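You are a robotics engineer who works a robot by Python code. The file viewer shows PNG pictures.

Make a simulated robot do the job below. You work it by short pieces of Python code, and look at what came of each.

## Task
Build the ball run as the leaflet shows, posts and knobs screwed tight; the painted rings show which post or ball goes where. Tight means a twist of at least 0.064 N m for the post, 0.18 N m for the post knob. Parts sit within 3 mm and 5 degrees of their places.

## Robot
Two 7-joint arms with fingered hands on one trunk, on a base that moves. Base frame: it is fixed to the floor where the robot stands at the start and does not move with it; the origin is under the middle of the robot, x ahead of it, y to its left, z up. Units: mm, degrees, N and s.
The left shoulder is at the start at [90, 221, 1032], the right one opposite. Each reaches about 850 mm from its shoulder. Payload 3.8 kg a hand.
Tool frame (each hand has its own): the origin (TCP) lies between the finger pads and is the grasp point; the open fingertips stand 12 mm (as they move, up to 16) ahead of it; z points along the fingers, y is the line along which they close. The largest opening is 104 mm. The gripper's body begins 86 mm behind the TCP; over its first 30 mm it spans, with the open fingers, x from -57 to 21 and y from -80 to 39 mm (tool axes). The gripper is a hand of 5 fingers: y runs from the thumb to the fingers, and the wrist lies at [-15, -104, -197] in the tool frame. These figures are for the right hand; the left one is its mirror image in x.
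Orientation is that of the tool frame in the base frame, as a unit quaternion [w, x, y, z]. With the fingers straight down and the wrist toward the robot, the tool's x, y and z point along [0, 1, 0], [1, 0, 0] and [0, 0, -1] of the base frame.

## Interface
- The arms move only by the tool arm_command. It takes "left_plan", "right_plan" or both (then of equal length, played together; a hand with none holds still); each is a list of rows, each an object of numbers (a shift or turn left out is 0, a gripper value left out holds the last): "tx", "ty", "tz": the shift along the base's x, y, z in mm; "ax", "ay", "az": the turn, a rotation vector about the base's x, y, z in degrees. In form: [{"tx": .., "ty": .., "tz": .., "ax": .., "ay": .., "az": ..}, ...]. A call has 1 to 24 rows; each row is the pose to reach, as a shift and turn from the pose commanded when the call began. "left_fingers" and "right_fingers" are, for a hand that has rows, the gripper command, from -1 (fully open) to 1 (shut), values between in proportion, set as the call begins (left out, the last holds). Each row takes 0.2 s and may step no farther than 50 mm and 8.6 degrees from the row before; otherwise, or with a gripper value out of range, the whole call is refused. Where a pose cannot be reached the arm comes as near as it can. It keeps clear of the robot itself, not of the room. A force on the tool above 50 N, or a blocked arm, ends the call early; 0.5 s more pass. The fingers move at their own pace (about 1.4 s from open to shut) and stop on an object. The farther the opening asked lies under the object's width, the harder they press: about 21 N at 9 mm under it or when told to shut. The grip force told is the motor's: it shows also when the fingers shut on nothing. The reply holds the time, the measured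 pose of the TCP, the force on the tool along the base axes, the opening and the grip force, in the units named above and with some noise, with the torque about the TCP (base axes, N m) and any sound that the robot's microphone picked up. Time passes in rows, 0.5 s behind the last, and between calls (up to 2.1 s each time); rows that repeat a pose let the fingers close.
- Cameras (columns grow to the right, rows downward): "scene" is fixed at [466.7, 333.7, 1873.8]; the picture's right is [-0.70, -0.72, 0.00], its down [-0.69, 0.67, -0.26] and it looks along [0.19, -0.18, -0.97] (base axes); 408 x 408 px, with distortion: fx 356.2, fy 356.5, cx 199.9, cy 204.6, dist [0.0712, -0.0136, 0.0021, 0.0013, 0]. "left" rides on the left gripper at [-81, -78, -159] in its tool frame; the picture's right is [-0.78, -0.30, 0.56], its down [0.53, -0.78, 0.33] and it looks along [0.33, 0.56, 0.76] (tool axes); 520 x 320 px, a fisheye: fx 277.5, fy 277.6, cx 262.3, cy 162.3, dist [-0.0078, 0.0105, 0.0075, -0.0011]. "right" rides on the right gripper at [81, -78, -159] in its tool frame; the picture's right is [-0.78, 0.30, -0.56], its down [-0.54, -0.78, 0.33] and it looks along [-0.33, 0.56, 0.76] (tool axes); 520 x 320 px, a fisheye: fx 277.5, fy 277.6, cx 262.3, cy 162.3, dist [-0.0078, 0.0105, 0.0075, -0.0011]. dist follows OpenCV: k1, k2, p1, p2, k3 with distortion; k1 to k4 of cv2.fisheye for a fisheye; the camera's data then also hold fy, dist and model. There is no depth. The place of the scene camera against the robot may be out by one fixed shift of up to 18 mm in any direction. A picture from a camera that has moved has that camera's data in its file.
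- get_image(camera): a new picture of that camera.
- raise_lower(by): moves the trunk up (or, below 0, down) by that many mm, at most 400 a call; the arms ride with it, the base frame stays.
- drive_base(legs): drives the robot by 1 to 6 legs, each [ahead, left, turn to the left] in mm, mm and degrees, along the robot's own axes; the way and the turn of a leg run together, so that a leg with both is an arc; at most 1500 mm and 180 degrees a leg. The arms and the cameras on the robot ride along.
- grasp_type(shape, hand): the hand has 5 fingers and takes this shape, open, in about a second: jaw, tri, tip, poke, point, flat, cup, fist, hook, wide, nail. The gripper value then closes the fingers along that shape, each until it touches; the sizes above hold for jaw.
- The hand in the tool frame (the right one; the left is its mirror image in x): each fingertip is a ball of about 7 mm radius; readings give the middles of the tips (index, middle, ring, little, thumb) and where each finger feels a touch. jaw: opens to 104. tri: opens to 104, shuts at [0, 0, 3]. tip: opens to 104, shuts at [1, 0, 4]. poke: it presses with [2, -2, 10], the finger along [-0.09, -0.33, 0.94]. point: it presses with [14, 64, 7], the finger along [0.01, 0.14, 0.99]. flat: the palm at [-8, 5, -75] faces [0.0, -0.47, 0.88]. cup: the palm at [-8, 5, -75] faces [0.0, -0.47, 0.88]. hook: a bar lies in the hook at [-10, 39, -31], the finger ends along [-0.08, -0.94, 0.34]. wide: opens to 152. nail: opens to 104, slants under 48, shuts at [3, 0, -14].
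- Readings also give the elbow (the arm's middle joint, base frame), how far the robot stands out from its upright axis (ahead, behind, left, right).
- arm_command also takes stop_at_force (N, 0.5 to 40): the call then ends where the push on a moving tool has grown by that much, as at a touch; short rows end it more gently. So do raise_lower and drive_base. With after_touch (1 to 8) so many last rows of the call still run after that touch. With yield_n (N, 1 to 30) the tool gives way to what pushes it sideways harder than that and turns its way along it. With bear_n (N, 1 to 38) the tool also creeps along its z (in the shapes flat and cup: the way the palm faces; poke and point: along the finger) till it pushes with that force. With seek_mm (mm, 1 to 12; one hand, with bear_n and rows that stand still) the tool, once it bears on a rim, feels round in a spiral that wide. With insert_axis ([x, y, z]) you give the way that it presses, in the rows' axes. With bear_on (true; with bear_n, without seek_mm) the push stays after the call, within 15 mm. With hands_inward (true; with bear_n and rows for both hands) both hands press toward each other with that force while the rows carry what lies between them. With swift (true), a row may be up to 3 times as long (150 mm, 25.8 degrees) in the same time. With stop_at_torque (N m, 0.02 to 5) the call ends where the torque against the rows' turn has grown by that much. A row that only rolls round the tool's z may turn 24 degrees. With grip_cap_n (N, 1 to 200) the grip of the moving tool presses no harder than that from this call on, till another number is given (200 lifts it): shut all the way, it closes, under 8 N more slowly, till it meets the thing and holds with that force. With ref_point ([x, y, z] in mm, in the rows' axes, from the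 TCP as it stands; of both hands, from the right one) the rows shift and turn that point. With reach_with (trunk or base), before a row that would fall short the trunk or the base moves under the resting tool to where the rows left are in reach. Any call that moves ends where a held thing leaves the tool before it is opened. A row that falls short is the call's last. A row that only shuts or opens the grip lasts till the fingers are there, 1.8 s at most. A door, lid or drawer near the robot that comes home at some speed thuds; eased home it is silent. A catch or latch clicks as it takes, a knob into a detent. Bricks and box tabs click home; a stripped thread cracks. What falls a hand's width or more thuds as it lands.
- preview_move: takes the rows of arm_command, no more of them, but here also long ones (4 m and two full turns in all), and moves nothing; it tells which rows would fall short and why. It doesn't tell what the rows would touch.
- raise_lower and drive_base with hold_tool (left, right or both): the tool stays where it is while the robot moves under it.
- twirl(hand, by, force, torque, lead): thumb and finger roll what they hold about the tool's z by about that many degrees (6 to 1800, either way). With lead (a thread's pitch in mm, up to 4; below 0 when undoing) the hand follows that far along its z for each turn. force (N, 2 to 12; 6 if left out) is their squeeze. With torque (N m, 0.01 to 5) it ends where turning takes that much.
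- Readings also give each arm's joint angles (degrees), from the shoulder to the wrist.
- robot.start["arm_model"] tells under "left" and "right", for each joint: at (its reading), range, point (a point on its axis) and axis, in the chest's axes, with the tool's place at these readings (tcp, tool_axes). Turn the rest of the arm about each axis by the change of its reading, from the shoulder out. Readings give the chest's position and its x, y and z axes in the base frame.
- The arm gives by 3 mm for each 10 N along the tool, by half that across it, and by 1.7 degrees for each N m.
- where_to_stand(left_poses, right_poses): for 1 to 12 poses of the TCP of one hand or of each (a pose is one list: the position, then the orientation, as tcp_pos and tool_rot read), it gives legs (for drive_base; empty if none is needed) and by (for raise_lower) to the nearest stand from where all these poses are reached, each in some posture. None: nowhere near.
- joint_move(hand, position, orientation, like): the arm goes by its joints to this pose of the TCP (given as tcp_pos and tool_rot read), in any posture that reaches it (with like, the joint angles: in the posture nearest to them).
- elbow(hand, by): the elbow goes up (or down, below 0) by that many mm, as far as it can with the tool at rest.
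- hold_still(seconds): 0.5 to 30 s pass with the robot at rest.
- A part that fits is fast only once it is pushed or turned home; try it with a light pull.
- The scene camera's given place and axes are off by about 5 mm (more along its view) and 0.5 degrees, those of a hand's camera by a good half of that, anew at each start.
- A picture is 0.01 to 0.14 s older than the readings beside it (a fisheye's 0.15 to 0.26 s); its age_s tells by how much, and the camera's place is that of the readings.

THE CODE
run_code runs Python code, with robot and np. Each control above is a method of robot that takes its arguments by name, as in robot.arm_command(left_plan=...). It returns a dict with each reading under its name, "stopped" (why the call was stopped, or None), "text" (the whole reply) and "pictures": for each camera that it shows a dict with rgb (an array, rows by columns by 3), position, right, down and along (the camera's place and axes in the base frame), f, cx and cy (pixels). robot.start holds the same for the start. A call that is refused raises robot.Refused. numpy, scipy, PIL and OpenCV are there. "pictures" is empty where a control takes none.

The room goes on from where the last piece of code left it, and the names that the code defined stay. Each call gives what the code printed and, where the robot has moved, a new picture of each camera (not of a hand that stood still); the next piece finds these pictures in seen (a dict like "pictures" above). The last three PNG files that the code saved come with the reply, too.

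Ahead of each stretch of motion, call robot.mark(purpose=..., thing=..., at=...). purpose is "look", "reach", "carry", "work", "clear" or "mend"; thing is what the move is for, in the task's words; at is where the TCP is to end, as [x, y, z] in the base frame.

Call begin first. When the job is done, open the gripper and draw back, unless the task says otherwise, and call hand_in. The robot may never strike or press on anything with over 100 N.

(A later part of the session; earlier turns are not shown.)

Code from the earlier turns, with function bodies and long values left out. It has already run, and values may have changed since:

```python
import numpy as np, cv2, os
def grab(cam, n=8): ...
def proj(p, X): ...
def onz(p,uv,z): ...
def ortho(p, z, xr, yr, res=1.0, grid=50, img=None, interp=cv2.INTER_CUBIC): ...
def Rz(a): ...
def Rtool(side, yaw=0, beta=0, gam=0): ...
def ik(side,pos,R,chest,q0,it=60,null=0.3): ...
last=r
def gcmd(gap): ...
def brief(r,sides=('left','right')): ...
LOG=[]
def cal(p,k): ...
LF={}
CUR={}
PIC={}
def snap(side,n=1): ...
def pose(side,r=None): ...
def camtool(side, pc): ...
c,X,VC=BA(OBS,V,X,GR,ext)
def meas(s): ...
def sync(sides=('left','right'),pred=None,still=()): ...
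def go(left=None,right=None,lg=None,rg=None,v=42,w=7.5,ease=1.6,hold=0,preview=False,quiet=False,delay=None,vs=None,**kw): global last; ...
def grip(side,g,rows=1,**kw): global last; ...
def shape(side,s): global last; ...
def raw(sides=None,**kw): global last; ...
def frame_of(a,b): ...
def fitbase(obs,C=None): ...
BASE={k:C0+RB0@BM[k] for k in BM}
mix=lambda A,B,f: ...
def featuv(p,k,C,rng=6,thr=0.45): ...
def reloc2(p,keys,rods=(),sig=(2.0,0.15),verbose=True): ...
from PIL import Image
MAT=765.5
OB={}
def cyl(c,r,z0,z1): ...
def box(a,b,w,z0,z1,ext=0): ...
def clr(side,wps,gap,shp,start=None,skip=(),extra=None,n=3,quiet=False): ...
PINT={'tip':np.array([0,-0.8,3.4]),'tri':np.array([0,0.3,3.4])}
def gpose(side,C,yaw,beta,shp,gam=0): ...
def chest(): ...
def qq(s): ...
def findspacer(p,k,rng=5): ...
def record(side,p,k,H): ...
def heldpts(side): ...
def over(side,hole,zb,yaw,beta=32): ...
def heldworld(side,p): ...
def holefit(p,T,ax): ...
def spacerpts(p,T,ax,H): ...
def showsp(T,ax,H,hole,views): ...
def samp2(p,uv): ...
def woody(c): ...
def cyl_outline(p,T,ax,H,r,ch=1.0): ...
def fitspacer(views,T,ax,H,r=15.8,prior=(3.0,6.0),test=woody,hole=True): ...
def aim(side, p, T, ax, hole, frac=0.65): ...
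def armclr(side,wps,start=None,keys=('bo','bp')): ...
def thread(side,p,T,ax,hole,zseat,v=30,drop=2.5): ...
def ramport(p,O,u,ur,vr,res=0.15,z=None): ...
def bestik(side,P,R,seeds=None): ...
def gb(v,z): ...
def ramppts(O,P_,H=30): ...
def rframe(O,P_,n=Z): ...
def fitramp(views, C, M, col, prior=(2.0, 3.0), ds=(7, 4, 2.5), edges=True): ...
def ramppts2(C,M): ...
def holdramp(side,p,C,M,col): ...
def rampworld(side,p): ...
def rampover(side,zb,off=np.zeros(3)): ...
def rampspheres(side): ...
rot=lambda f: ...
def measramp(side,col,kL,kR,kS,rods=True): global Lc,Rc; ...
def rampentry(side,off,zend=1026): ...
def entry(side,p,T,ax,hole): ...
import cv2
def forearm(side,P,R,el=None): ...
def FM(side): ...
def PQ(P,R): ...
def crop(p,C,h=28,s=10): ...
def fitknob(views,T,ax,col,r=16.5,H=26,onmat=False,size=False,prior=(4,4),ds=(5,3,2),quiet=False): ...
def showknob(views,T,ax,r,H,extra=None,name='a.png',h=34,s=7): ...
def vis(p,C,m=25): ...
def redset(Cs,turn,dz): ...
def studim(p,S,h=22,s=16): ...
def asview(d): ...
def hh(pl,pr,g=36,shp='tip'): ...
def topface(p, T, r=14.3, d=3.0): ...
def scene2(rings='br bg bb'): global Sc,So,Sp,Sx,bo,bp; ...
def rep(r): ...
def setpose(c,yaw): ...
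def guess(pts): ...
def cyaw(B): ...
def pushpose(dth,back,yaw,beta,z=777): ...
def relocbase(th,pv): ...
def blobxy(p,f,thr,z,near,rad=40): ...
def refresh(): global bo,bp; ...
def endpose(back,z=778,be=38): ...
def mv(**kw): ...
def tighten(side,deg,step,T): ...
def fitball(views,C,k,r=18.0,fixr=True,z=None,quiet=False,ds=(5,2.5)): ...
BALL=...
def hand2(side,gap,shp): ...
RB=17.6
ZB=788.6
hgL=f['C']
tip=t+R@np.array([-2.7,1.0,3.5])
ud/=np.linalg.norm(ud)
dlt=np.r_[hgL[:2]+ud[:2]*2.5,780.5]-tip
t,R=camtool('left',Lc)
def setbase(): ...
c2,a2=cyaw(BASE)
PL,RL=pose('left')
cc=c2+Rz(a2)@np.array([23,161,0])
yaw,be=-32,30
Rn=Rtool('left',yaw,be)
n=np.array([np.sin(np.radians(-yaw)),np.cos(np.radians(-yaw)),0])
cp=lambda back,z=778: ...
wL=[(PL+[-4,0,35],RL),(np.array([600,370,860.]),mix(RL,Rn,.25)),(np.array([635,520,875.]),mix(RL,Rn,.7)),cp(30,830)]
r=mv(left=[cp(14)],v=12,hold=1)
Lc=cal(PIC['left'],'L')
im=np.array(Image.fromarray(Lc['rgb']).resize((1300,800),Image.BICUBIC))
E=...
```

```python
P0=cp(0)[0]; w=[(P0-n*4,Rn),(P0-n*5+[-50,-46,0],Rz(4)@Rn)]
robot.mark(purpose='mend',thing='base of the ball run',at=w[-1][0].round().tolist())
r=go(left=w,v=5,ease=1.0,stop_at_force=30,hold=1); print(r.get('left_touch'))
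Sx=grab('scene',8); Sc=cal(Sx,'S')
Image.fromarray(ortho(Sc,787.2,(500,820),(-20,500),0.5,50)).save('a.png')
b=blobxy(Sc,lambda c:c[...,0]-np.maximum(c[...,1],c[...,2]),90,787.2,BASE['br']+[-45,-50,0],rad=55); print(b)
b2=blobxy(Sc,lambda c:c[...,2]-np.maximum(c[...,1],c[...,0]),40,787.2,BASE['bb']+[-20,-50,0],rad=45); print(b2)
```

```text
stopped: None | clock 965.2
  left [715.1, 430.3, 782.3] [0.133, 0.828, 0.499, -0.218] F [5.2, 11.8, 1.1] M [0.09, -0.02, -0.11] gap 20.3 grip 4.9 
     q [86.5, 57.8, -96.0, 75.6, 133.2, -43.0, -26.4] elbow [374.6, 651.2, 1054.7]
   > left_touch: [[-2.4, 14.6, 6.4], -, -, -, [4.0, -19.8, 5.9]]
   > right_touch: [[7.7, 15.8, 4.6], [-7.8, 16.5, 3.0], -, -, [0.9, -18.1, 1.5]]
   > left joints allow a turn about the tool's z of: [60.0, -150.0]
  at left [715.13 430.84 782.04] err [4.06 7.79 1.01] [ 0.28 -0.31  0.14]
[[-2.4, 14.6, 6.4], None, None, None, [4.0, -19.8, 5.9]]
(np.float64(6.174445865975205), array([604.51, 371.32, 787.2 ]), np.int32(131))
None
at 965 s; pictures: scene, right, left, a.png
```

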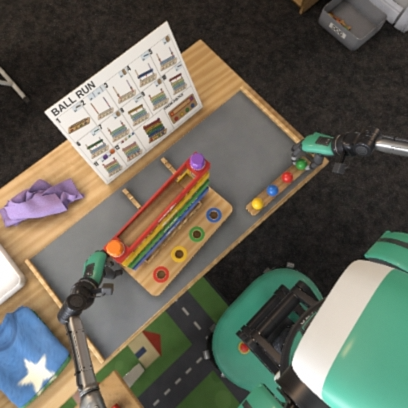

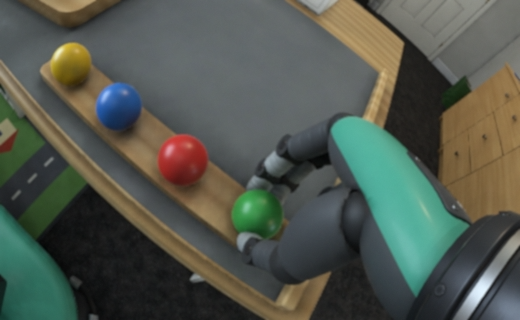

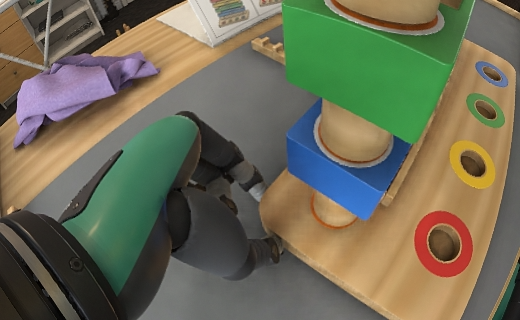

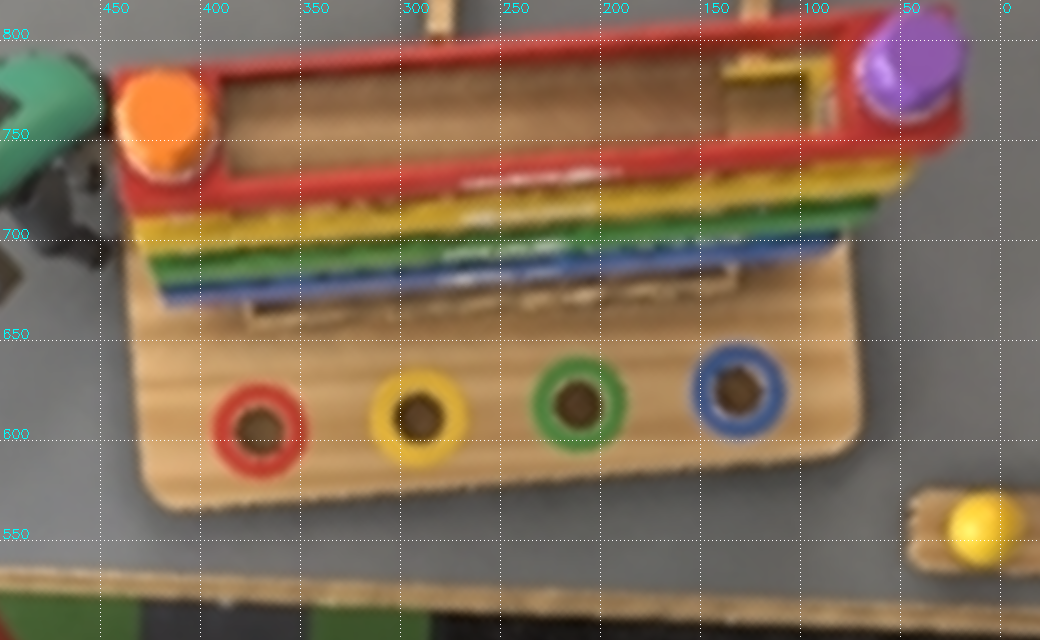

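```python
PL,RL=pose('left')
r=go(left=[(PL+[-12,-15,0],Rz(1)@RL)],v=5,ease=1.0,stop_at_force=14,hold=1); print(r.get('left_touch'))
Sx=grab('scene',8); Sc=cal(Sx,'S')
b=blobxy(Sc,lambda c:c[...,0]-np.maximum(c[...,1],c[...,2]),90,787.2,np.array([594,356,787]),rad=35); print(b)
b2=blobxy(Sc,lambda c:c[...,2]-c[...,0],15,787.2,np.array([620,117,787]),rad=35); print(b2)
Image.fromarray(ortho(Sc,787.2,(500,820),(-20,500),0.5,50)).save('a.png')
guess({'br':b[1][:2],'bb':b2[1][:2]}); fitbase([(Sc,'br bg bb')]); fitbase([(Sc,'br bg bb')]); refresh(); c2,a2=cyaw(BASE); print(c2,a2,'from start',c2[:2]-[659.5,234.5])
```

```text
stopped: None | clock 966.6
  left [701.3, 414.7, 782.0] [0.134, 0.824, 0.506, -0.217] F [4.2, 12.8, 1.1] M [0.06, -0.01, -0.11] gap 21.4 grip 5.2 
     q [87.1, 59.9, -97.4, 81.8, 130.1, -38.9, -21.5] elbow [367.1, 658.7, 1056.0]
   > left_touch: [[-1.8, 14.8, 5.5], -, -, -, [3.2, -19.8, 5.2]]
   > right_touch: [[8.0, 16.5, 4.4], [-8.0, 16.7, 3.3], -, -, [0.0, -18.7, 2.0]]
   > left joints allow a turn about the tool's z of: [70.0, -160.0]
  at left [702.31 415.87 782.11] err [-0.82  0.03  0.07] [ 0.04  0.02 -0.  ]
[[-1.8, 14.8, 5.5], None, None, None, [3.2, -19.8, 5.2]]
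(np.float64(3.3903986519867133), array([593.72, 352.62, 787.2 ]), np.int32(125))
(np.float64(3.583084447846328), array([620.98, 113.55, 787.2 ]), np.int32(108))
   br [ 0.06 -0.26] 0.12 48
   bg [ 0.22 -0.24] 0.08 48
   bb [ 0.11 -0.2 ] 0.1 48
base moved [ 0.12 -0.21  0.02] rms 0.03 bo [671.34 381.12 787.23] bp [703.13 102.97 787.25] yaw 6.52
   br [-0.02 -0.02] 0.11 48
   bg [ 0.08 -0.01] 0.08 48
   bb [-0.07  0.02] 0.11 48
base moved [-0.   -0.01 -0.  ] rms 0.03 bo [671.35 381.11 787.23] bp [703.12 102.97 787.25] yaw 6.51
[687.23 242.04 787.24] 6.51466611314539 from start [27.73  7.54]
at 967 s; pictures: scene, left, a.png
```

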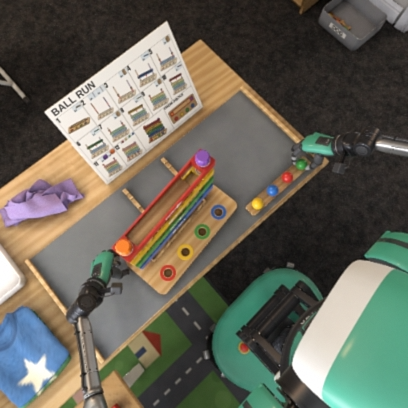

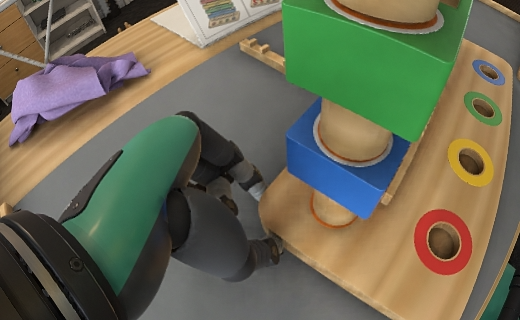

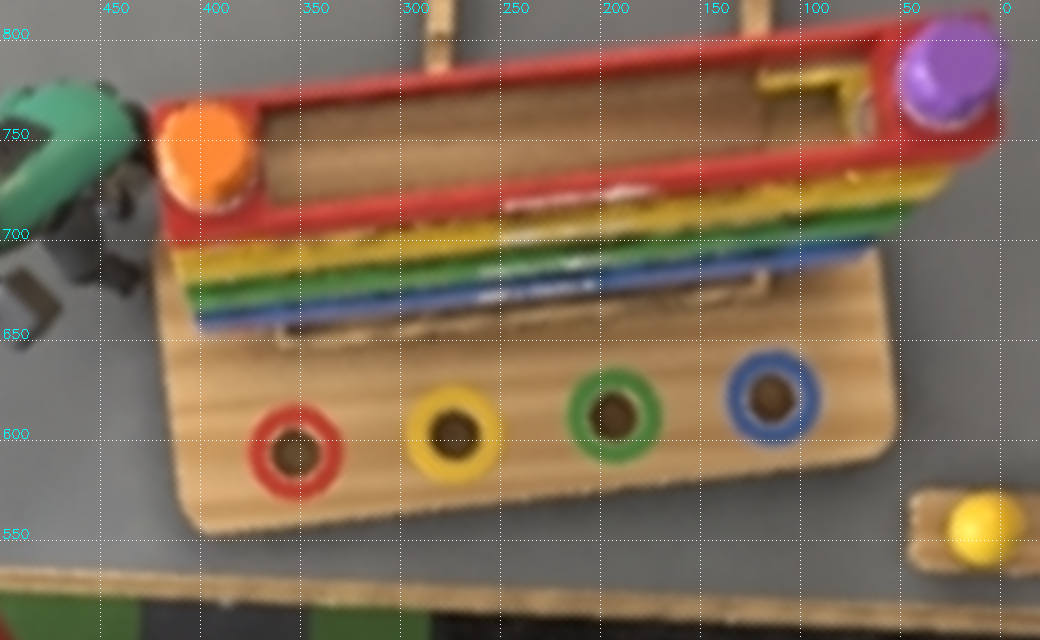

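```python
ZS=787.24+12.0
RING={'r':'br','y':'by','g':'bg','b':'bb'}
OBs=dict(OB); ch=chest()
for k in 'grby':
    OB.pop('ball_'+k,None)
for k in 'gryb':
    res=[]
    for yaw in (20,40,55,70,85,100):
        for be in (-30,-20,-10,0,10,20):
            P_,R_=gpose('right',np.r_[BASE[RING[k]][:2],ZS+0.5],yaw,be,'tri')
            c=clr('right',[(P_,R_)],47,'tri',start=(P_+[0,0,45],R_),skip=('base',),quiet=True); c=[x for x in c if x[1]!='mat']
            q,e,m,el=ik('right',P_,R_,ch,[80,40,-70,95,90,-60,0],it=50)
            res.append((round(c[0][0]),c[0][1],yaw,be,round(m),round(e)))
    res.sort(key=lambda x:-x[0]); print(k,res[:10]); print('    ',[x for x in res if x[2] in(40,55,70) and x[3] in(-10,0)])
    OB['placed_'+k]=cyl(BASE[RING[k]],17.6,787,ZS+17.6)
OB.clear(); OB.update(OBs)
```

```text
g [(33, 'green', 100, -30, 28, 0), (27, 'green', 85, -30, 23, 0), (22, 'green', 70, -30, 22, 0), (22, 'blue', 100, -20, 34, 0), (16, 'blue', 85, -20, 29, 0), (13, 'blue', 55, -30, 23, 0), (12, 'blue', 70, -20, 26, 0), (12, 'green', 100, -10, 42, 0), (10, 'blue', 55, -20, 25, 0), (5, 'blue', 40, -30, 26, 0)]
     [(2, 'blue', 40, -10, 27, 0), (1, 'green', 55, -10, 28, 0), (1, 'green', 70, -10, 31, 0), (-5, 'green', 40, 0, 29, 0), (-10, 'green', 55, 0, 32, 0), (-11, 'green', 70, 0, 38, 0)]
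r [(33, 'green', 100, -30, 40, 0), (27, 'green', 85, -30, 37, 0), (22, 'green', 70, -30, 32, 0), (22, 'blue', 100, -20, 38, 0), (16, 'blue', 85, -20, 37, 0), (13, 'blue', 55, -30, 26, 0), (12, 'blue', 70, -20, 34, 0), (12, 'green', 100, -10, 35, 0), (10, 'blue', 55, -20, 30, 0), (5, 'blue', 40, -30, 19, 0)]
     [(2, 'blue', 40, -10, 29, 0), (1, 'green', 55, -10, 33, 0), (1, 'green', 70, -10, 35, 0), (-5, 'green', 40, 0, 34, 0), (-10, 'green', 55, 0, 35, 0), (-11, 'green', 70, 0, 36, 0)]
y [(10, 'blue', 55, -20, 33, 0), (5, 'blue', 40, -30, 26, 0), (5, 'placed_r', 55, -30, 32, 0), (5, 'placed_r', 100, -30, 33, 0), (5, 'placed_r', 100, -20, 39, 0), (5, 'placed_r', 100, -10, 47, 0), (4, 'blue', 40, -20, 33, 0), (4, 'placed_r', 85, -10, 41, 0), (3, 'placed_r', 70, -20, 33, 0), (2, 'blue', 40, -10, 35, 0)]
     [(2, 'blue', 40, -10, 35, 0), (1, 'green', 55, -10, 35, 0), (1, 'green', 70, -10, 37, 0), (-5, 'green', 40, 0, 36, 0), (-10, 'green', 55, 0, 38, 0), (-11, 'green', 70, 0, 43, 0)]
b [(10, 'blue', 55, -20, 20, 0), (5, 'blue', 40, -30, 19, 0), (5, 'placed_g', 55, -30, 17, 0), (5, 'placed_g', 100, -30, 26, 0), (5, 'placed_g', 100, -20, 33, 0), (5, 'placed_g', 100, -10, 41, 0), (4, 'blue', 40, -20, 20, 0), (4, 'placed_g', 85, -10, 34, 0), (3, 'placed_g', 70, -20, 22, 0), (2, 'blue', 40, -10, 22, 0)]
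     [(2, 'blue', 40, -10, 22, 0), (1, 'green', 55, -10, 25, 0), (1, 'green', 70, -10, 29, 0), (-5, 'green', 40, 0, 26, 0), (-10, 'green', 55, 0, 30, 0), (-11, 'green', 70, 0, 36, 0)]
at 967 s; pictures: none, as the robot has not moved
```

```python
import inspect
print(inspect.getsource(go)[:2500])
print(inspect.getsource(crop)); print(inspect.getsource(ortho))
from PIL import Image
Sx=grab('scene',6); L=snap('left'); Rr=snap('right')
Image.fromarray(np.clip(Sx['rgb'],0,255).astype(np.uint8)).resize((1020,1020),Image.BICUBIC).save('s.png')
Image.fromarray(np.vstack([np.clip(L['rgb'],0,255).astype(np.uint8),np.clip(Rr['rgb'],0,255).astype(np.uint8)])).resize((1040,1280),Image.BICUBIC).save('h.png')
print(CUR, LF)
print(last['text'])
```

```text
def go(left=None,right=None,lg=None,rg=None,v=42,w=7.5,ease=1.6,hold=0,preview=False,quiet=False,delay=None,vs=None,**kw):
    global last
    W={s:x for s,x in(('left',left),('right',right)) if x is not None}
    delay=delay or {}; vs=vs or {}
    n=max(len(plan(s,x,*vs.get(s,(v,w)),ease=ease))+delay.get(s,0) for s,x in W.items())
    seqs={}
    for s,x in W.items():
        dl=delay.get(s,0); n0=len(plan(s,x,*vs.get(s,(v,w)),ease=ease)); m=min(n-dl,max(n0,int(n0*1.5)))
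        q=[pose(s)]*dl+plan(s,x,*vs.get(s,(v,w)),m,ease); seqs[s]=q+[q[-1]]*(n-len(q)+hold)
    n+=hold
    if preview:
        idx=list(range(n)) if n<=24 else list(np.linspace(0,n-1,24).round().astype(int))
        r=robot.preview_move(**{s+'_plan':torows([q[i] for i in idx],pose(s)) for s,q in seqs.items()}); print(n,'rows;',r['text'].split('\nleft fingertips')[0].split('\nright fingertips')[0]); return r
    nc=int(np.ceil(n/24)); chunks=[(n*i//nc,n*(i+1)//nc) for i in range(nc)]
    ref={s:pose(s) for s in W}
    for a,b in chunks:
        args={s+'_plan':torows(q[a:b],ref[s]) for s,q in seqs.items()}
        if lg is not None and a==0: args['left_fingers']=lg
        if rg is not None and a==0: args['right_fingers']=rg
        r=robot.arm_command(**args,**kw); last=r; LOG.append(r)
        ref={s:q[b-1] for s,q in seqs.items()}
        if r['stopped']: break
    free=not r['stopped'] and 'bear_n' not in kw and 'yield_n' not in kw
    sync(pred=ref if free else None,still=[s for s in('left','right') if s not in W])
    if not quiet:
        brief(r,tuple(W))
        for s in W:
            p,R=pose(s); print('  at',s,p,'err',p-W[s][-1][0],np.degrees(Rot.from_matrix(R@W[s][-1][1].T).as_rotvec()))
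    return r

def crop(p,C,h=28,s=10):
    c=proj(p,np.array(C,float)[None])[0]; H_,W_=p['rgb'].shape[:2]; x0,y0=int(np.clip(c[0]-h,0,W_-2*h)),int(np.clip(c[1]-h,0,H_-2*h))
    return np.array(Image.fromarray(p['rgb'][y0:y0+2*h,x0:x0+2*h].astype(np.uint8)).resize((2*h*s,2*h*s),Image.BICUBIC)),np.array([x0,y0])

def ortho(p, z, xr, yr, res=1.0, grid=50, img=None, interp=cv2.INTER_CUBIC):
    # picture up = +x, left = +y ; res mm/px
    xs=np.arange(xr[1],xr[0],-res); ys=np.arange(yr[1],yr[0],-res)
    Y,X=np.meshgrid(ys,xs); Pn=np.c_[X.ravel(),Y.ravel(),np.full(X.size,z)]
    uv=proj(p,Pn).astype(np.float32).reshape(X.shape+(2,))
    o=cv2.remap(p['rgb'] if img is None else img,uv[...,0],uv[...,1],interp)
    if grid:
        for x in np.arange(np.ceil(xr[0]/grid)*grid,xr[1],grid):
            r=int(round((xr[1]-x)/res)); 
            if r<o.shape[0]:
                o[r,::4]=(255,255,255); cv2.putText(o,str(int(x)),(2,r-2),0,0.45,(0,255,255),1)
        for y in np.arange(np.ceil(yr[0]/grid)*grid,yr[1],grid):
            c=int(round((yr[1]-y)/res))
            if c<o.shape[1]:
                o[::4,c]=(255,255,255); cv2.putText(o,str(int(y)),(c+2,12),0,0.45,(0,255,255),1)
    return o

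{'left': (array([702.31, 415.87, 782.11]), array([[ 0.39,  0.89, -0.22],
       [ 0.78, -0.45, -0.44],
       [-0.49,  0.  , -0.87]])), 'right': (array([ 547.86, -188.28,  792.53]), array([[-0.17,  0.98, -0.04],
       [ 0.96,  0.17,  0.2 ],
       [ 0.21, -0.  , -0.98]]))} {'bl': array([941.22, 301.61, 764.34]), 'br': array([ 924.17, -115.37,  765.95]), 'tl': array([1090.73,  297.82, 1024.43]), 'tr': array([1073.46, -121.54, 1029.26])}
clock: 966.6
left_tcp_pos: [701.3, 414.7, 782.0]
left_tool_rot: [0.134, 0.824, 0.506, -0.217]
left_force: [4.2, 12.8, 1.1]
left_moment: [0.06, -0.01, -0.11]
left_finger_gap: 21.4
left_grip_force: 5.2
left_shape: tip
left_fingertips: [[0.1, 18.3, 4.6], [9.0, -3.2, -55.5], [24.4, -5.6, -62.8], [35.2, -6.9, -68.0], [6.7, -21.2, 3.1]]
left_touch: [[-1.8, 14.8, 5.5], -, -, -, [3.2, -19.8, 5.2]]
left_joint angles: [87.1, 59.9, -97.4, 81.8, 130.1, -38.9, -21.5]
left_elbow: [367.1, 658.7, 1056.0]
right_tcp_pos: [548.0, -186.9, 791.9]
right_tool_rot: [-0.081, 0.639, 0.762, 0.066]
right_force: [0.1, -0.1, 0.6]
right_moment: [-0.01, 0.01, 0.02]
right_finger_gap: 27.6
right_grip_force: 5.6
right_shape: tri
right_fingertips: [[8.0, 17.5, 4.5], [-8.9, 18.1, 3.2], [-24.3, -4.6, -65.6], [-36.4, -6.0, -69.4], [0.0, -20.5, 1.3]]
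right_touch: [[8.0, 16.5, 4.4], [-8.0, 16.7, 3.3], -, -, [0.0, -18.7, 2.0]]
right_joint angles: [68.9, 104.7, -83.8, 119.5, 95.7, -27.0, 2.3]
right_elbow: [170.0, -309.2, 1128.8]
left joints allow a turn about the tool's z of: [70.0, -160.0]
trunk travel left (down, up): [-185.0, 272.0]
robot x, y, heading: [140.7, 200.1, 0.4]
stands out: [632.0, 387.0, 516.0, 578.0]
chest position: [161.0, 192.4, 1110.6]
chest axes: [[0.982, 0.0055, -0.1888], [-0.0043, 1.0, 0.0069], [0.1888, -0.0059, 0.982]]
at 967 s; pictures: s.png, h.png
```

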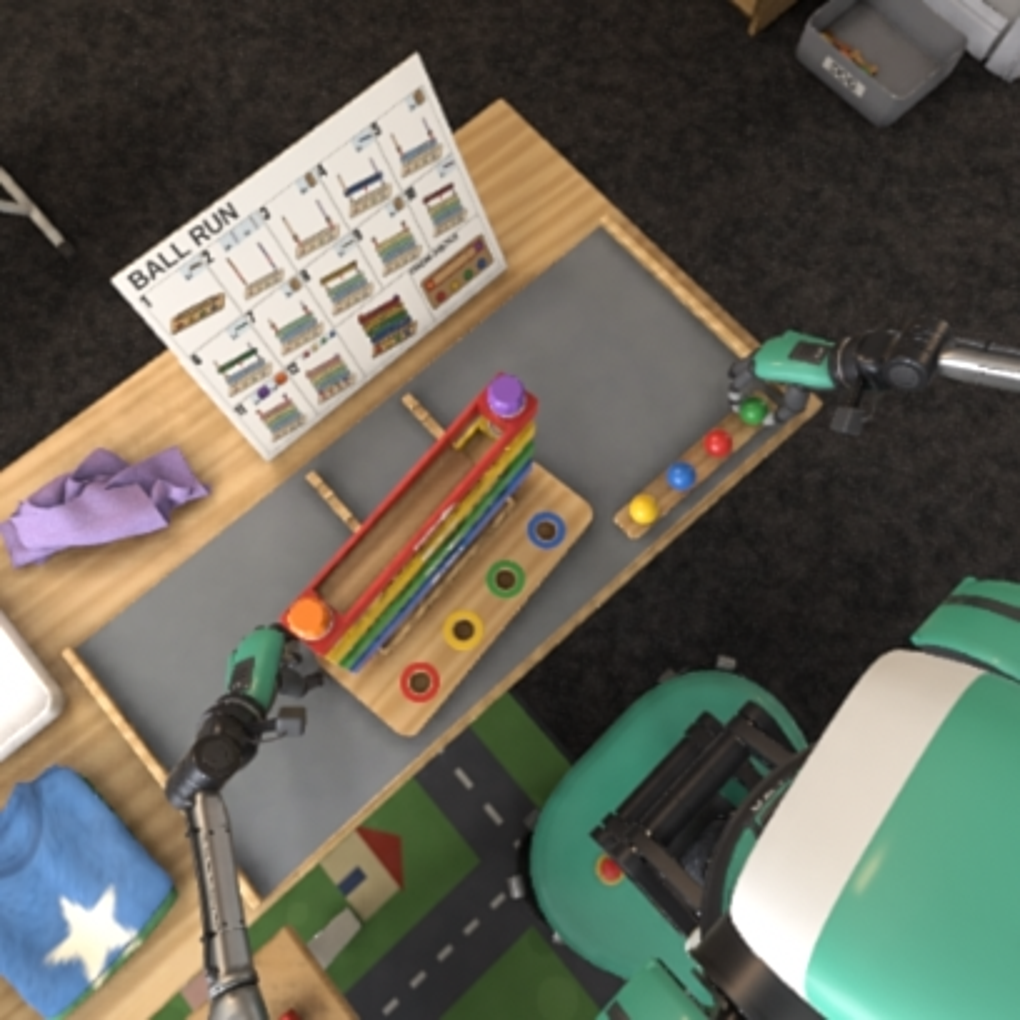

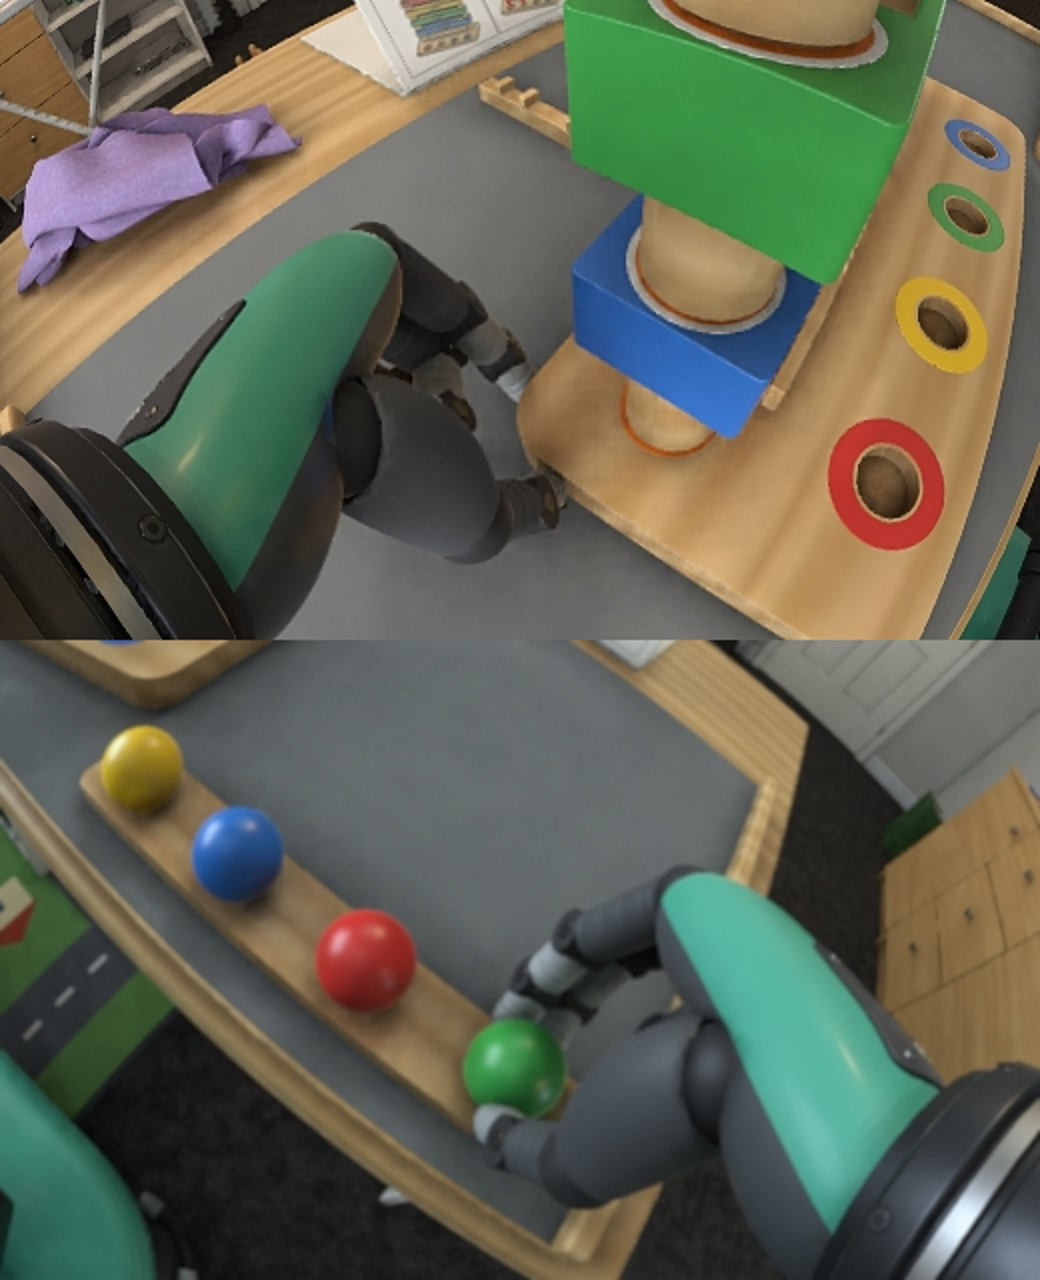

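```python
Rc=cal(snap('right',3),'R')
Cg,_=fitball([Rc],BALL['g'],'g',r=RB,z=ZB)
pR,RR=pose('right'); print('ball in tool',RR.T@(Cg-pR), PINT['tri'])
pL,RL=pose('left')
n=np.array([0.53,0.85,0])
Lw=[(pL+n*22+[0,0,2],RL),(pL+n*55+[-5,0,45],RL),(np.array([650,540,900.]),mix(RL,Rtool('left',-27,20),0.7))]
clr('left',Lw,50,'tip',n=5); clr('left',Lw[1:],50,'tip',start=Lw[0],n=5); armclr('left',Lw)
bt=RR.T@(Cg-pR)
def place(k,yaw,beta,bt,dz=0):
    R=Rtool('right',yaw,beta); C=np.r_[BASE[RING[k]][:2],ZS+dz]; return C-R@bt,R
for yaw,beta in[(60,-15),(70,-20),(80,-20),(85,-20),(90,-25)]:
    P=place('g',yaw,beta,bt); print(yaw,beta); clr('right',None,46,'tri',start=P,skip=('ball_g',),n=4)
    q,e,m,el=ik('right',P[0],P[1],chest(),qq('right'),it=60,null=0.05); print('   ik',np.round(q),round(e,1),round(m),el.round())
```

```text
ball g [ 548.86 -187.85  788.6 ] r 17.6 [38] rms 0.85
ball in tool [-0.57  1.06  3.9 ] [0.  0.3 3.4]
left base -1 @0.00 [0, -32, 3] | mat 6 @0.00 [0, 32, 4] | sp2 25 @0.00 [0, -32, 3] | yellow 28 @0.00 [-81, -78, -159] | bo 34 @0.00 [0, -32, 3]
left mat 8 @0.00 [0, 32, 4] | base 16 @0.00 [0, -32, 3] | sp2 45 @0.00 [0, -32, 3] | yellow 45 @0.00 [-81, -78, -159] | bo 54 @0.00 [0, -32, 3]
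left forearm 123 yellow 0.0 joint margin 35 ik err 0.0
60 -15
right base 2 @0.00 [8, 30, 4] | blue 7 @0.00 [-45, 26, -45] | green 9 @0.00 [-49, 28, -72] | tray 15 @0.00 [-9, 49, -9]
   ik [ 74.  40. -81. 118.  43. -61.  17.] 0.0 26 [ 420. -191.  995.]
70 -20
right base 2 @0.00 [8, 30, 4] | blue 13 @0.00 [-45, 26, -45] | green 17 @0.00 [-49, 28, -72] | tray 22 @0.00 [-9, 49, -9]
   ik [ 74.  41. -81. 119.  44. -56.   6.] 0.0 25 [ 415. -198.  995.]
80 -20
right base 2 @0.00 [8, 30, 4] | blue 15 @0.00 [-45, 26, -45] | green 20 @0.00 [-49, 28, -72] | mat 24 @0.00 [8, 30, 4]
   ik [ 74.  43. -80. 117.  55. -51. -10.] 0.0 27 [ 412. -205.  999.]
85 -20
right base 2 @0.00 [8, 30, 4] | blue 17 @0.00 [-45, 26, -45] | green 21 @0.00 [-49, 28, -72] | mat 24 @0.00 [8, 30, 4]
   ik [ 74.  43. -80. 115.  60. -50. -19.] 0.0 29 [ 411. -207. 1001.]
90 -25
right base 1 @0.00 [8, 30, 4] | mat 23 @0.00 [8, 30, 4] | blue 24 @0.00 [-45, 26, -45] | green 31 @0.00 [-49, 28, -72]
   ik [ 74.  45. -81. 117.  59. -47. -24.] 0.0 27 [ 406. -213. 1001.]
at 967 s; pictures: none, as the robot has not moved
```

```python
OB.pop('ball_g',None)
ballx=np.array([[*bt,RB]])
Pg=place('g',75,-18,bt); Ph=place('g',75,-18,bt,28)
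Rw=[(pR+[0,0,38],RR),(np.array([555,-90,858.]),mix(RR,Pg[1],0.3)),(np.array([585,110,856.]),mix(RR,Pg[1],0.85)),Ph]
o=clr('right',Rw,36,'tri',extra=ballx,n=6,skip=('rack',)); a=armclr('right',Rw)
Lw=[(pL+n*22+[0,0,2],RL),(pL+n*55+[-5,0,45],RL),(np.array([650,530,890.]),mix(RL,Rtool('left',-27,20),0.7))]
go(left=Lw,right=Rw,preview=True)
```

```text
right mat 6 @0.00 [-1, 1, 4] | green 13 @1.00 [-45, 26, -45] | ball_r 15 @0.17 [-1, 1, 4] | base 22 @1.00 [-1, 1, 4] | blue 24 @1.00 [-27, 33, -35] | ball_y 29 @0.58 [-1, 1, 4]
right forearm 101 red 1.0 joint margin 9 ik err 0.0
13 rows; every row is in reach
at 967 s; pictures: scene
```

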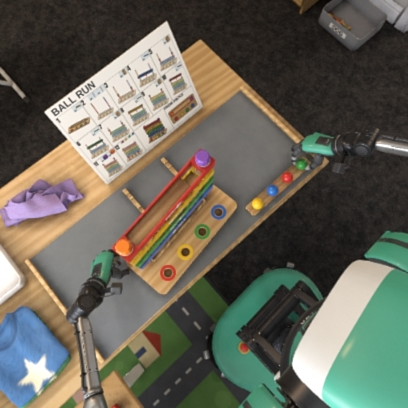

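```python
Rw=[(pR+[0,0,46],RR),(np.array([555,-90,864.]),mix(RR,Pg[1],0.3)),(np.array([583,110,856.]),mix(RR,Pg[1],0.88)),Ph]
o=clr('right',Rw,36,'tri',extra=ballx,n=5,skip=('rack',))
robot.mark(purpose='carry',thing='green ball',at=Ph[0].round().tolist())
r=mv(left=Lw,right=Rw,lg=gcmd(50),v=36,hold=2,vs={'left':(16,7.5)})
print(r['text'][:600])
```

```text
right mat 6 @0.00 [-1, 1, 4] | green 13 @1.00 [-45, 26, -45] | ball_r 22 @0.18 [-1, 1, 4] | base 22 @1.00 [-1, 1, 4] | blue 24 @1.00 [-27, 33, -35]
stopped: None | clock 970.9
  left [646.5, 520.6, 890.0] [0.105, 0.835, 0.511, -0.174] F [0.0, -0.6, 0.5] M [0.03, -0.01, 0.0] gap 50.6 grip 0.0 
     q [98.7, 80.9, -94.2, 94.6, 123.3, -54.2, -18.7] elbow [276.9, 704.0, 1093.5]
  right [611.8, 192.4, 831.7] [0.157, 0.132, 0.979, -0.019] F [0.8, 0.2, -0.1] M [-0.02, 0.0, -0.02] gap 27.6 grip 5.4 
     q [76.8, 42.4, -78.6, 118.2, 55.3, -56.4, -2.7] elbow [423.6, -194.7, 1013.0]
   > left_mean force: [0.0, 0.01, 0.05]
   > right_mean force: [0.23, 0.03, -0.04]
   > right_touch: [[7.7, 16.0, 3.7], [-8.2, 15.8, 2.8], -, -, [-0.2, -17.7, 1.9]]
   > left joints allow a turn about the tool's z of: [90.0, -190.0]
   > right joints allow a turn about the tool's z of: [100.0, -190.0]
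  at left [646.77 521.52 889.77] err [-3.23 -8.48 -0.23] [-0.36  0.45 -0.13]
  at right [610.85 192.58 830.91] err [0.78 0.12 0.13] [ 0.08 -0.12 -0.15]
clock: 970.9
left_tcp_pos: [646.5, 520.6, 890.0]
left_tool_rot: [0.105, 0.835, 0.511, -0.174]
left_force: [0.0, -0.6, 0.5]
left_mean force: [0.0, 0.01, 0.05]
left_moment: [0.03, -0.01, 0.0]
left_finger_gap: 50.6
left_grip_force: 0.0
left_shape: tip
left_fingertips: [[0.1, 32.4, 4.7], [8.5, -3.5, -46.3], [24.1, -6.7, -56.2], [36.2, -7.8, -61.9], [1.4, -33.1, 2.5]]
left_joint angles: [98.7, 80.9, -94.2, 94.6, 123.3, -54.2, -18.7]
left_elbow: [276.9, 704.0, 1093.5]
right_tcp_pos: [611.8, 192.4, 831.7]
right_tool_rot: [0.157, 0.132, 0.979, -0.019]
right_force: [0.8, 0.2, -0.1]
right_mean force: [0
at 971 s; pictures: scene, right, left
```

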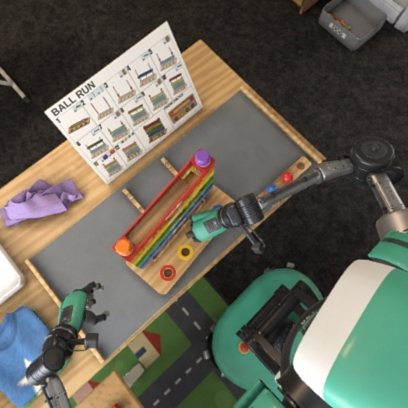

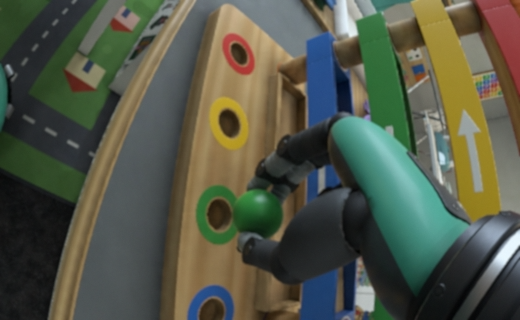

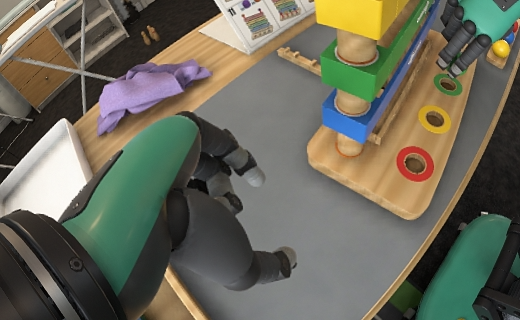

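```python
CUR['left']=meas('left')
print({k:X[k].round(1) for k in ('br','by','bg','bb')})
Rc=cal(snap('right',4),'R')
for k in ('br','by','bg','bb'):
    uv=featuv(Rc,k,BASE[k])
    print(k, None if uv is None else (onz(Rc,np.array(uv).reshape(1,2),787.2)-BASE[k]).round(2))
pR,RR=pose('right'); Cb=pR+RR@bt
C1,r1=fitball([Rc],Cb,'g',r=RB); print(C1-Cb, RR.T@(C1-pR))
```

```text
{'br': array([593.8, 352.2, 787.2]), 'by': array([602.9, 272.6, 787.2]), 'bg': array([612. , 193. , 787.2]), 'bb': array([621.1, 113.5, 787.2])}
br [ 1.68  2.07 -0.02]
by [ 1.91  1.75 -0.02]
bg [ 1.97  1.46 -0.03]
bb [ 1.95  0.96 -0.01]
ball g [613.03 193.25 828.11] r 17.6 [29] rms 0.68
[0.21 0.1  0.73] [-0.96  1.22  3.26]
at 971 s; pictures: none, as the robot has not moved
```

```python
def aim(k,keys='br by bg bb'):
    Rc=cal(snap('right',3),'R'); Ra=reloc2(Rc,keys); pa,Qa=camtool('right',Ra); pR,RR=pose('right')
    C1,_=fitball([Ra],pa+Qa@bt,k,r=RB); d=np.r_[BASE[RING[k]][:2],ZS]-C1
    print('off',(pa-pR).round(2),'ball in tool',(Qa.T@(C1-pa)).round(2),'to go',d.round(2)); return d
d=aim('g'); pR,RR=pose('right')
T=(pR+d,RR); print(T[0])
```

```text
reloc2 ['br', 'by', 'bg', 'bb'] [] x [-1.4   0.72 -0.81 -0.01 -0.03  0.02] rms 0.29 px [0.03 0.05 0.08 0.03]
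ball g [612.04 192.15 827.19] r 17.6 [28] rms 0.6
off [-0.44 -0.87 -1.06] ball in tool [-0.55  0.84  2.99] to go [  0.     0.89 -27.95]
[610.86 193.47 802.96]
at 971 s; pictures: none, as the robot has not moved
```

```python
robot.mark(purpose='carry',thing='green ball',at=T[0].round().tolist())
r=go(right=[(T[0]+[0,0,8],RR),(T[0]+[0,0,-1.0],RR)],v=6,hold=1,stop_at_force=3)
```

```text
stopped: stopped in row 8 (right hand): the force on the tool changed by as much as was asked; the commanded pose now lies on the row's line, as far along as the tool got | clock 973.0
  right [608.2, 192.3, 805.1] [0.157, 0.132, 0.979, -0.019] F [1.0, 0.8, 0.6] M [-0.01, -0.02, -0.02] gap 27.6 grip 6.0 
     q [73.9, 42.2, -80.0, 117.0, 51.8, -54.0, -2.6] elbow [418.2, -194.8, 998.9]
   > right_touch: [[7.2, 15.5, 4.7], [-8.3, 16.6, 2.6], -, -, [0.1, -17.7, 1.6]]
   > right joints allow a turn about the tool's z of: [130.0, -190.0]
   > stopped in row 8 (right hand): the force on the tool changed by as much as was asked; the commanded pose now lies on the row's line, as far along as the tool got
  at right [607.65 192.47 804.29] err [-3.2  -0.99  2.33] [ 0.07 -0.12 -0.17]
at 973 s; pictures: scene, right
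```

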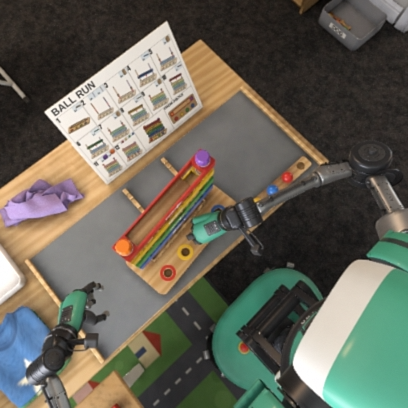

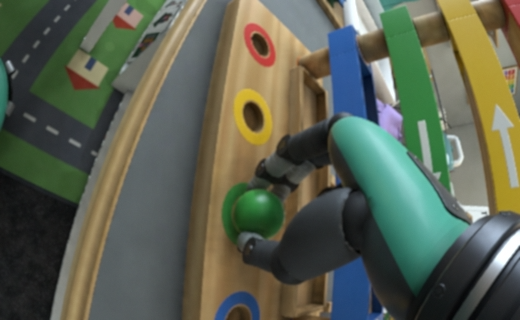

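```python
d=aim('g','br by'); print(last['text'])
Rc=cal(PIC['right'],'R')
for k in ('br','by','bg','bb'):
    uv=featuv(Rc,k,BASE[k])
    print(k, None if uv is None else (onz(Rc,np.array(uv).reshape(1,2),787.2)-BASE[k]).round(2))
im,o=crop(Rc,np.r_[BASE['bg'][:2],795],60,7); Image.fromarray(im).save('c.png')
```

```text
reloc2 ['br', 'by'] [] x [ 0.29  0.93  1.11 -0.05  0.01  0.02] rms 0.27 px [0.04 0.02]
ball g [608.77 192.04 802.85] r 17.6 [22] rms 0.65
off [ 0.99 -0.4  -1.12] ball in tool [-0.02  0.    0.35] to go [ 3.27  0.99 -3.61]
clock: 973.0
left_tcp_pos: [646.5, 520.7, 890.0]
left_tool_rot: [0.105, 0.835, 0.511, -0.174]
left_force: [-0.8, 0.2, -0.2]
left_moment: [0.03, -0.03, -0.04]
left_finger_gap: 50.6
left_grip_force: 0.0
left_shape: tip
left_fingertips: [[0.1, 32.4, 4.7], [8.5, -3.5, -46.3], [24.1, -6.7, -56.2], [36.2, -7.8, -61.9], [1.4, -33.1, 2.5]]
left_joint angles: [98.7, 80.9, -94.2, 94.6, 123.3, -54.2, -18.7]
left_elbow: [276.9, 704.0, 1093.5]
right_tcp_pos: [608.2, 192.3, 805.1]
right_tool_rot: [0.157, 0.132, 0.979, -0.019]
right_force: [1.0, 0.8, 0.6]
right_moment: [-0.01, -0.02, -0.02]
right_finger_gap: 27.6
right_grip_force: 6.0
right_shape: tri
right_fingertips: [[8.0, 17.5, 4.5], [-8.9, 18.1, 3.2], [-24.3, -4.6, -65.6], [-36.4, -6.0, -69.4], [0.0, -20.5, 1.3]]
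right_touch: [[7.2, 15.5, 4.7], [-8.3, 16.6, 2.6], -, -, [0.1, -17.7, 1.6]]
right_joint angles: [73.9, 42.2, -80.0, 117.0, 51.8, -54.0, -2.6]
right_elbow: [418.2, -194.8, 998.9]
right joints allow a turn about the tool's z of: [130.0, -190.0]
trunk travel left (down, up): [-184.0, 272.0]
robot x, y, heading: [140.7, 200.2, 0.5]
stands out: [574.0, 387.0, 554.0, 468.0]
chest position: [160.5, 190.9, 1110.4]
chest axes: [[0.982, 0.0058, -0.1887], [-0.0044, 1.0, 0.0081], [0.1887, -0.0071, 0.982]]
stopped in row 8 (right hand): the force on the tool changed by as much as was asked; the commanded pose now lies on the row's line, as far along as the tool got
br [-0.98  1.42 -0.02]
by [-0.81  1.04 -0.02]
bg [ 0.33  0.91 -0.03]
bb None
at 973 s; pictures: c.png
```

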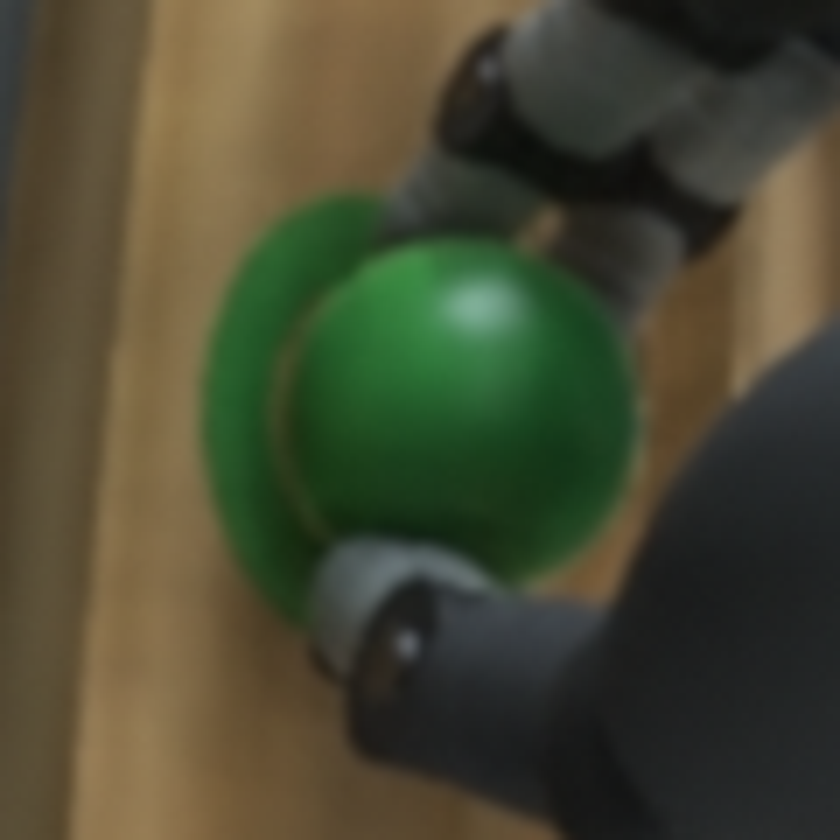

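```python
robot.mark(purpose='carry',thing='green ball',at=(pose('right')[0]+[2.6,0.8,-1.6]).round().tolist())
r=raw if False else None
r=robot.arm_command(right_plan=[dict(tx=1.5,ty=0.5,tz=-0.6),dict(tx=2.6,ty=0.8,tz=-1.6)]); last=r; LOG.append(r); sync(still=('left',)); brief(r,('right',))
if not r['stopped']:
    robot.mark(purpose='clear',thing='green ball',at=pose('right')[0].round().tolist())
    grip('right',gcmd(47))
```

```text
stopped: None | clock 973.7
  right [611.0, 193.7, 804.3] [0.156, 0.131, 0.979, -0.019] F [-0.9, -1.0, 1.8] M [0.03, 0.02, 0.03] gap 27.6 grip 5.5 
     q [73.9, 41.9, -80.0, 116.4, 52.0, -53.8, -2.9] elbow [418.0, -191.4, 998.6]
   > right_touch: [[10.0, 17.5, 7.1], [-8.2, 15.9, 3.3], -, -, [-0.1, -17.8, 2.0]]
   > right joints allow a turn about the tool's z of: [130.0, -190.0]
stopped: None | clock 975.4
  right [611.4, 194.0, 804.1] [0.157, 0.131, 0.979, -0.018] F [0.4, 0.2, 1.4] M [0.08, 0.0, -0.02] gap 49.1 grip 0.1 
     q [73.9, 41.9, -80.0, 116.4, 51.9, -53.8, -2.9] elbow [418.0, -191.4, 998.6]
   > left_mean force: [0.03, 0.11, -0.08]
   > right_mean force: [-0.24, -0.3, 1.61]
   > right_touch: [[12.8, 37.1, 12.1], -, -, -, -]
   > right joints allow a turn about the tool's z of: [130.0, -190.0]
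   tips [[9.6, 35.2, 3.4], [-9.0, 30.0, 3.4], [-24.6, -7.4, -55.0], [-37.1, -7.9, -62.1], [0.0, -31.3, 3.2]]
at 975 s; pictures: scene, right
```

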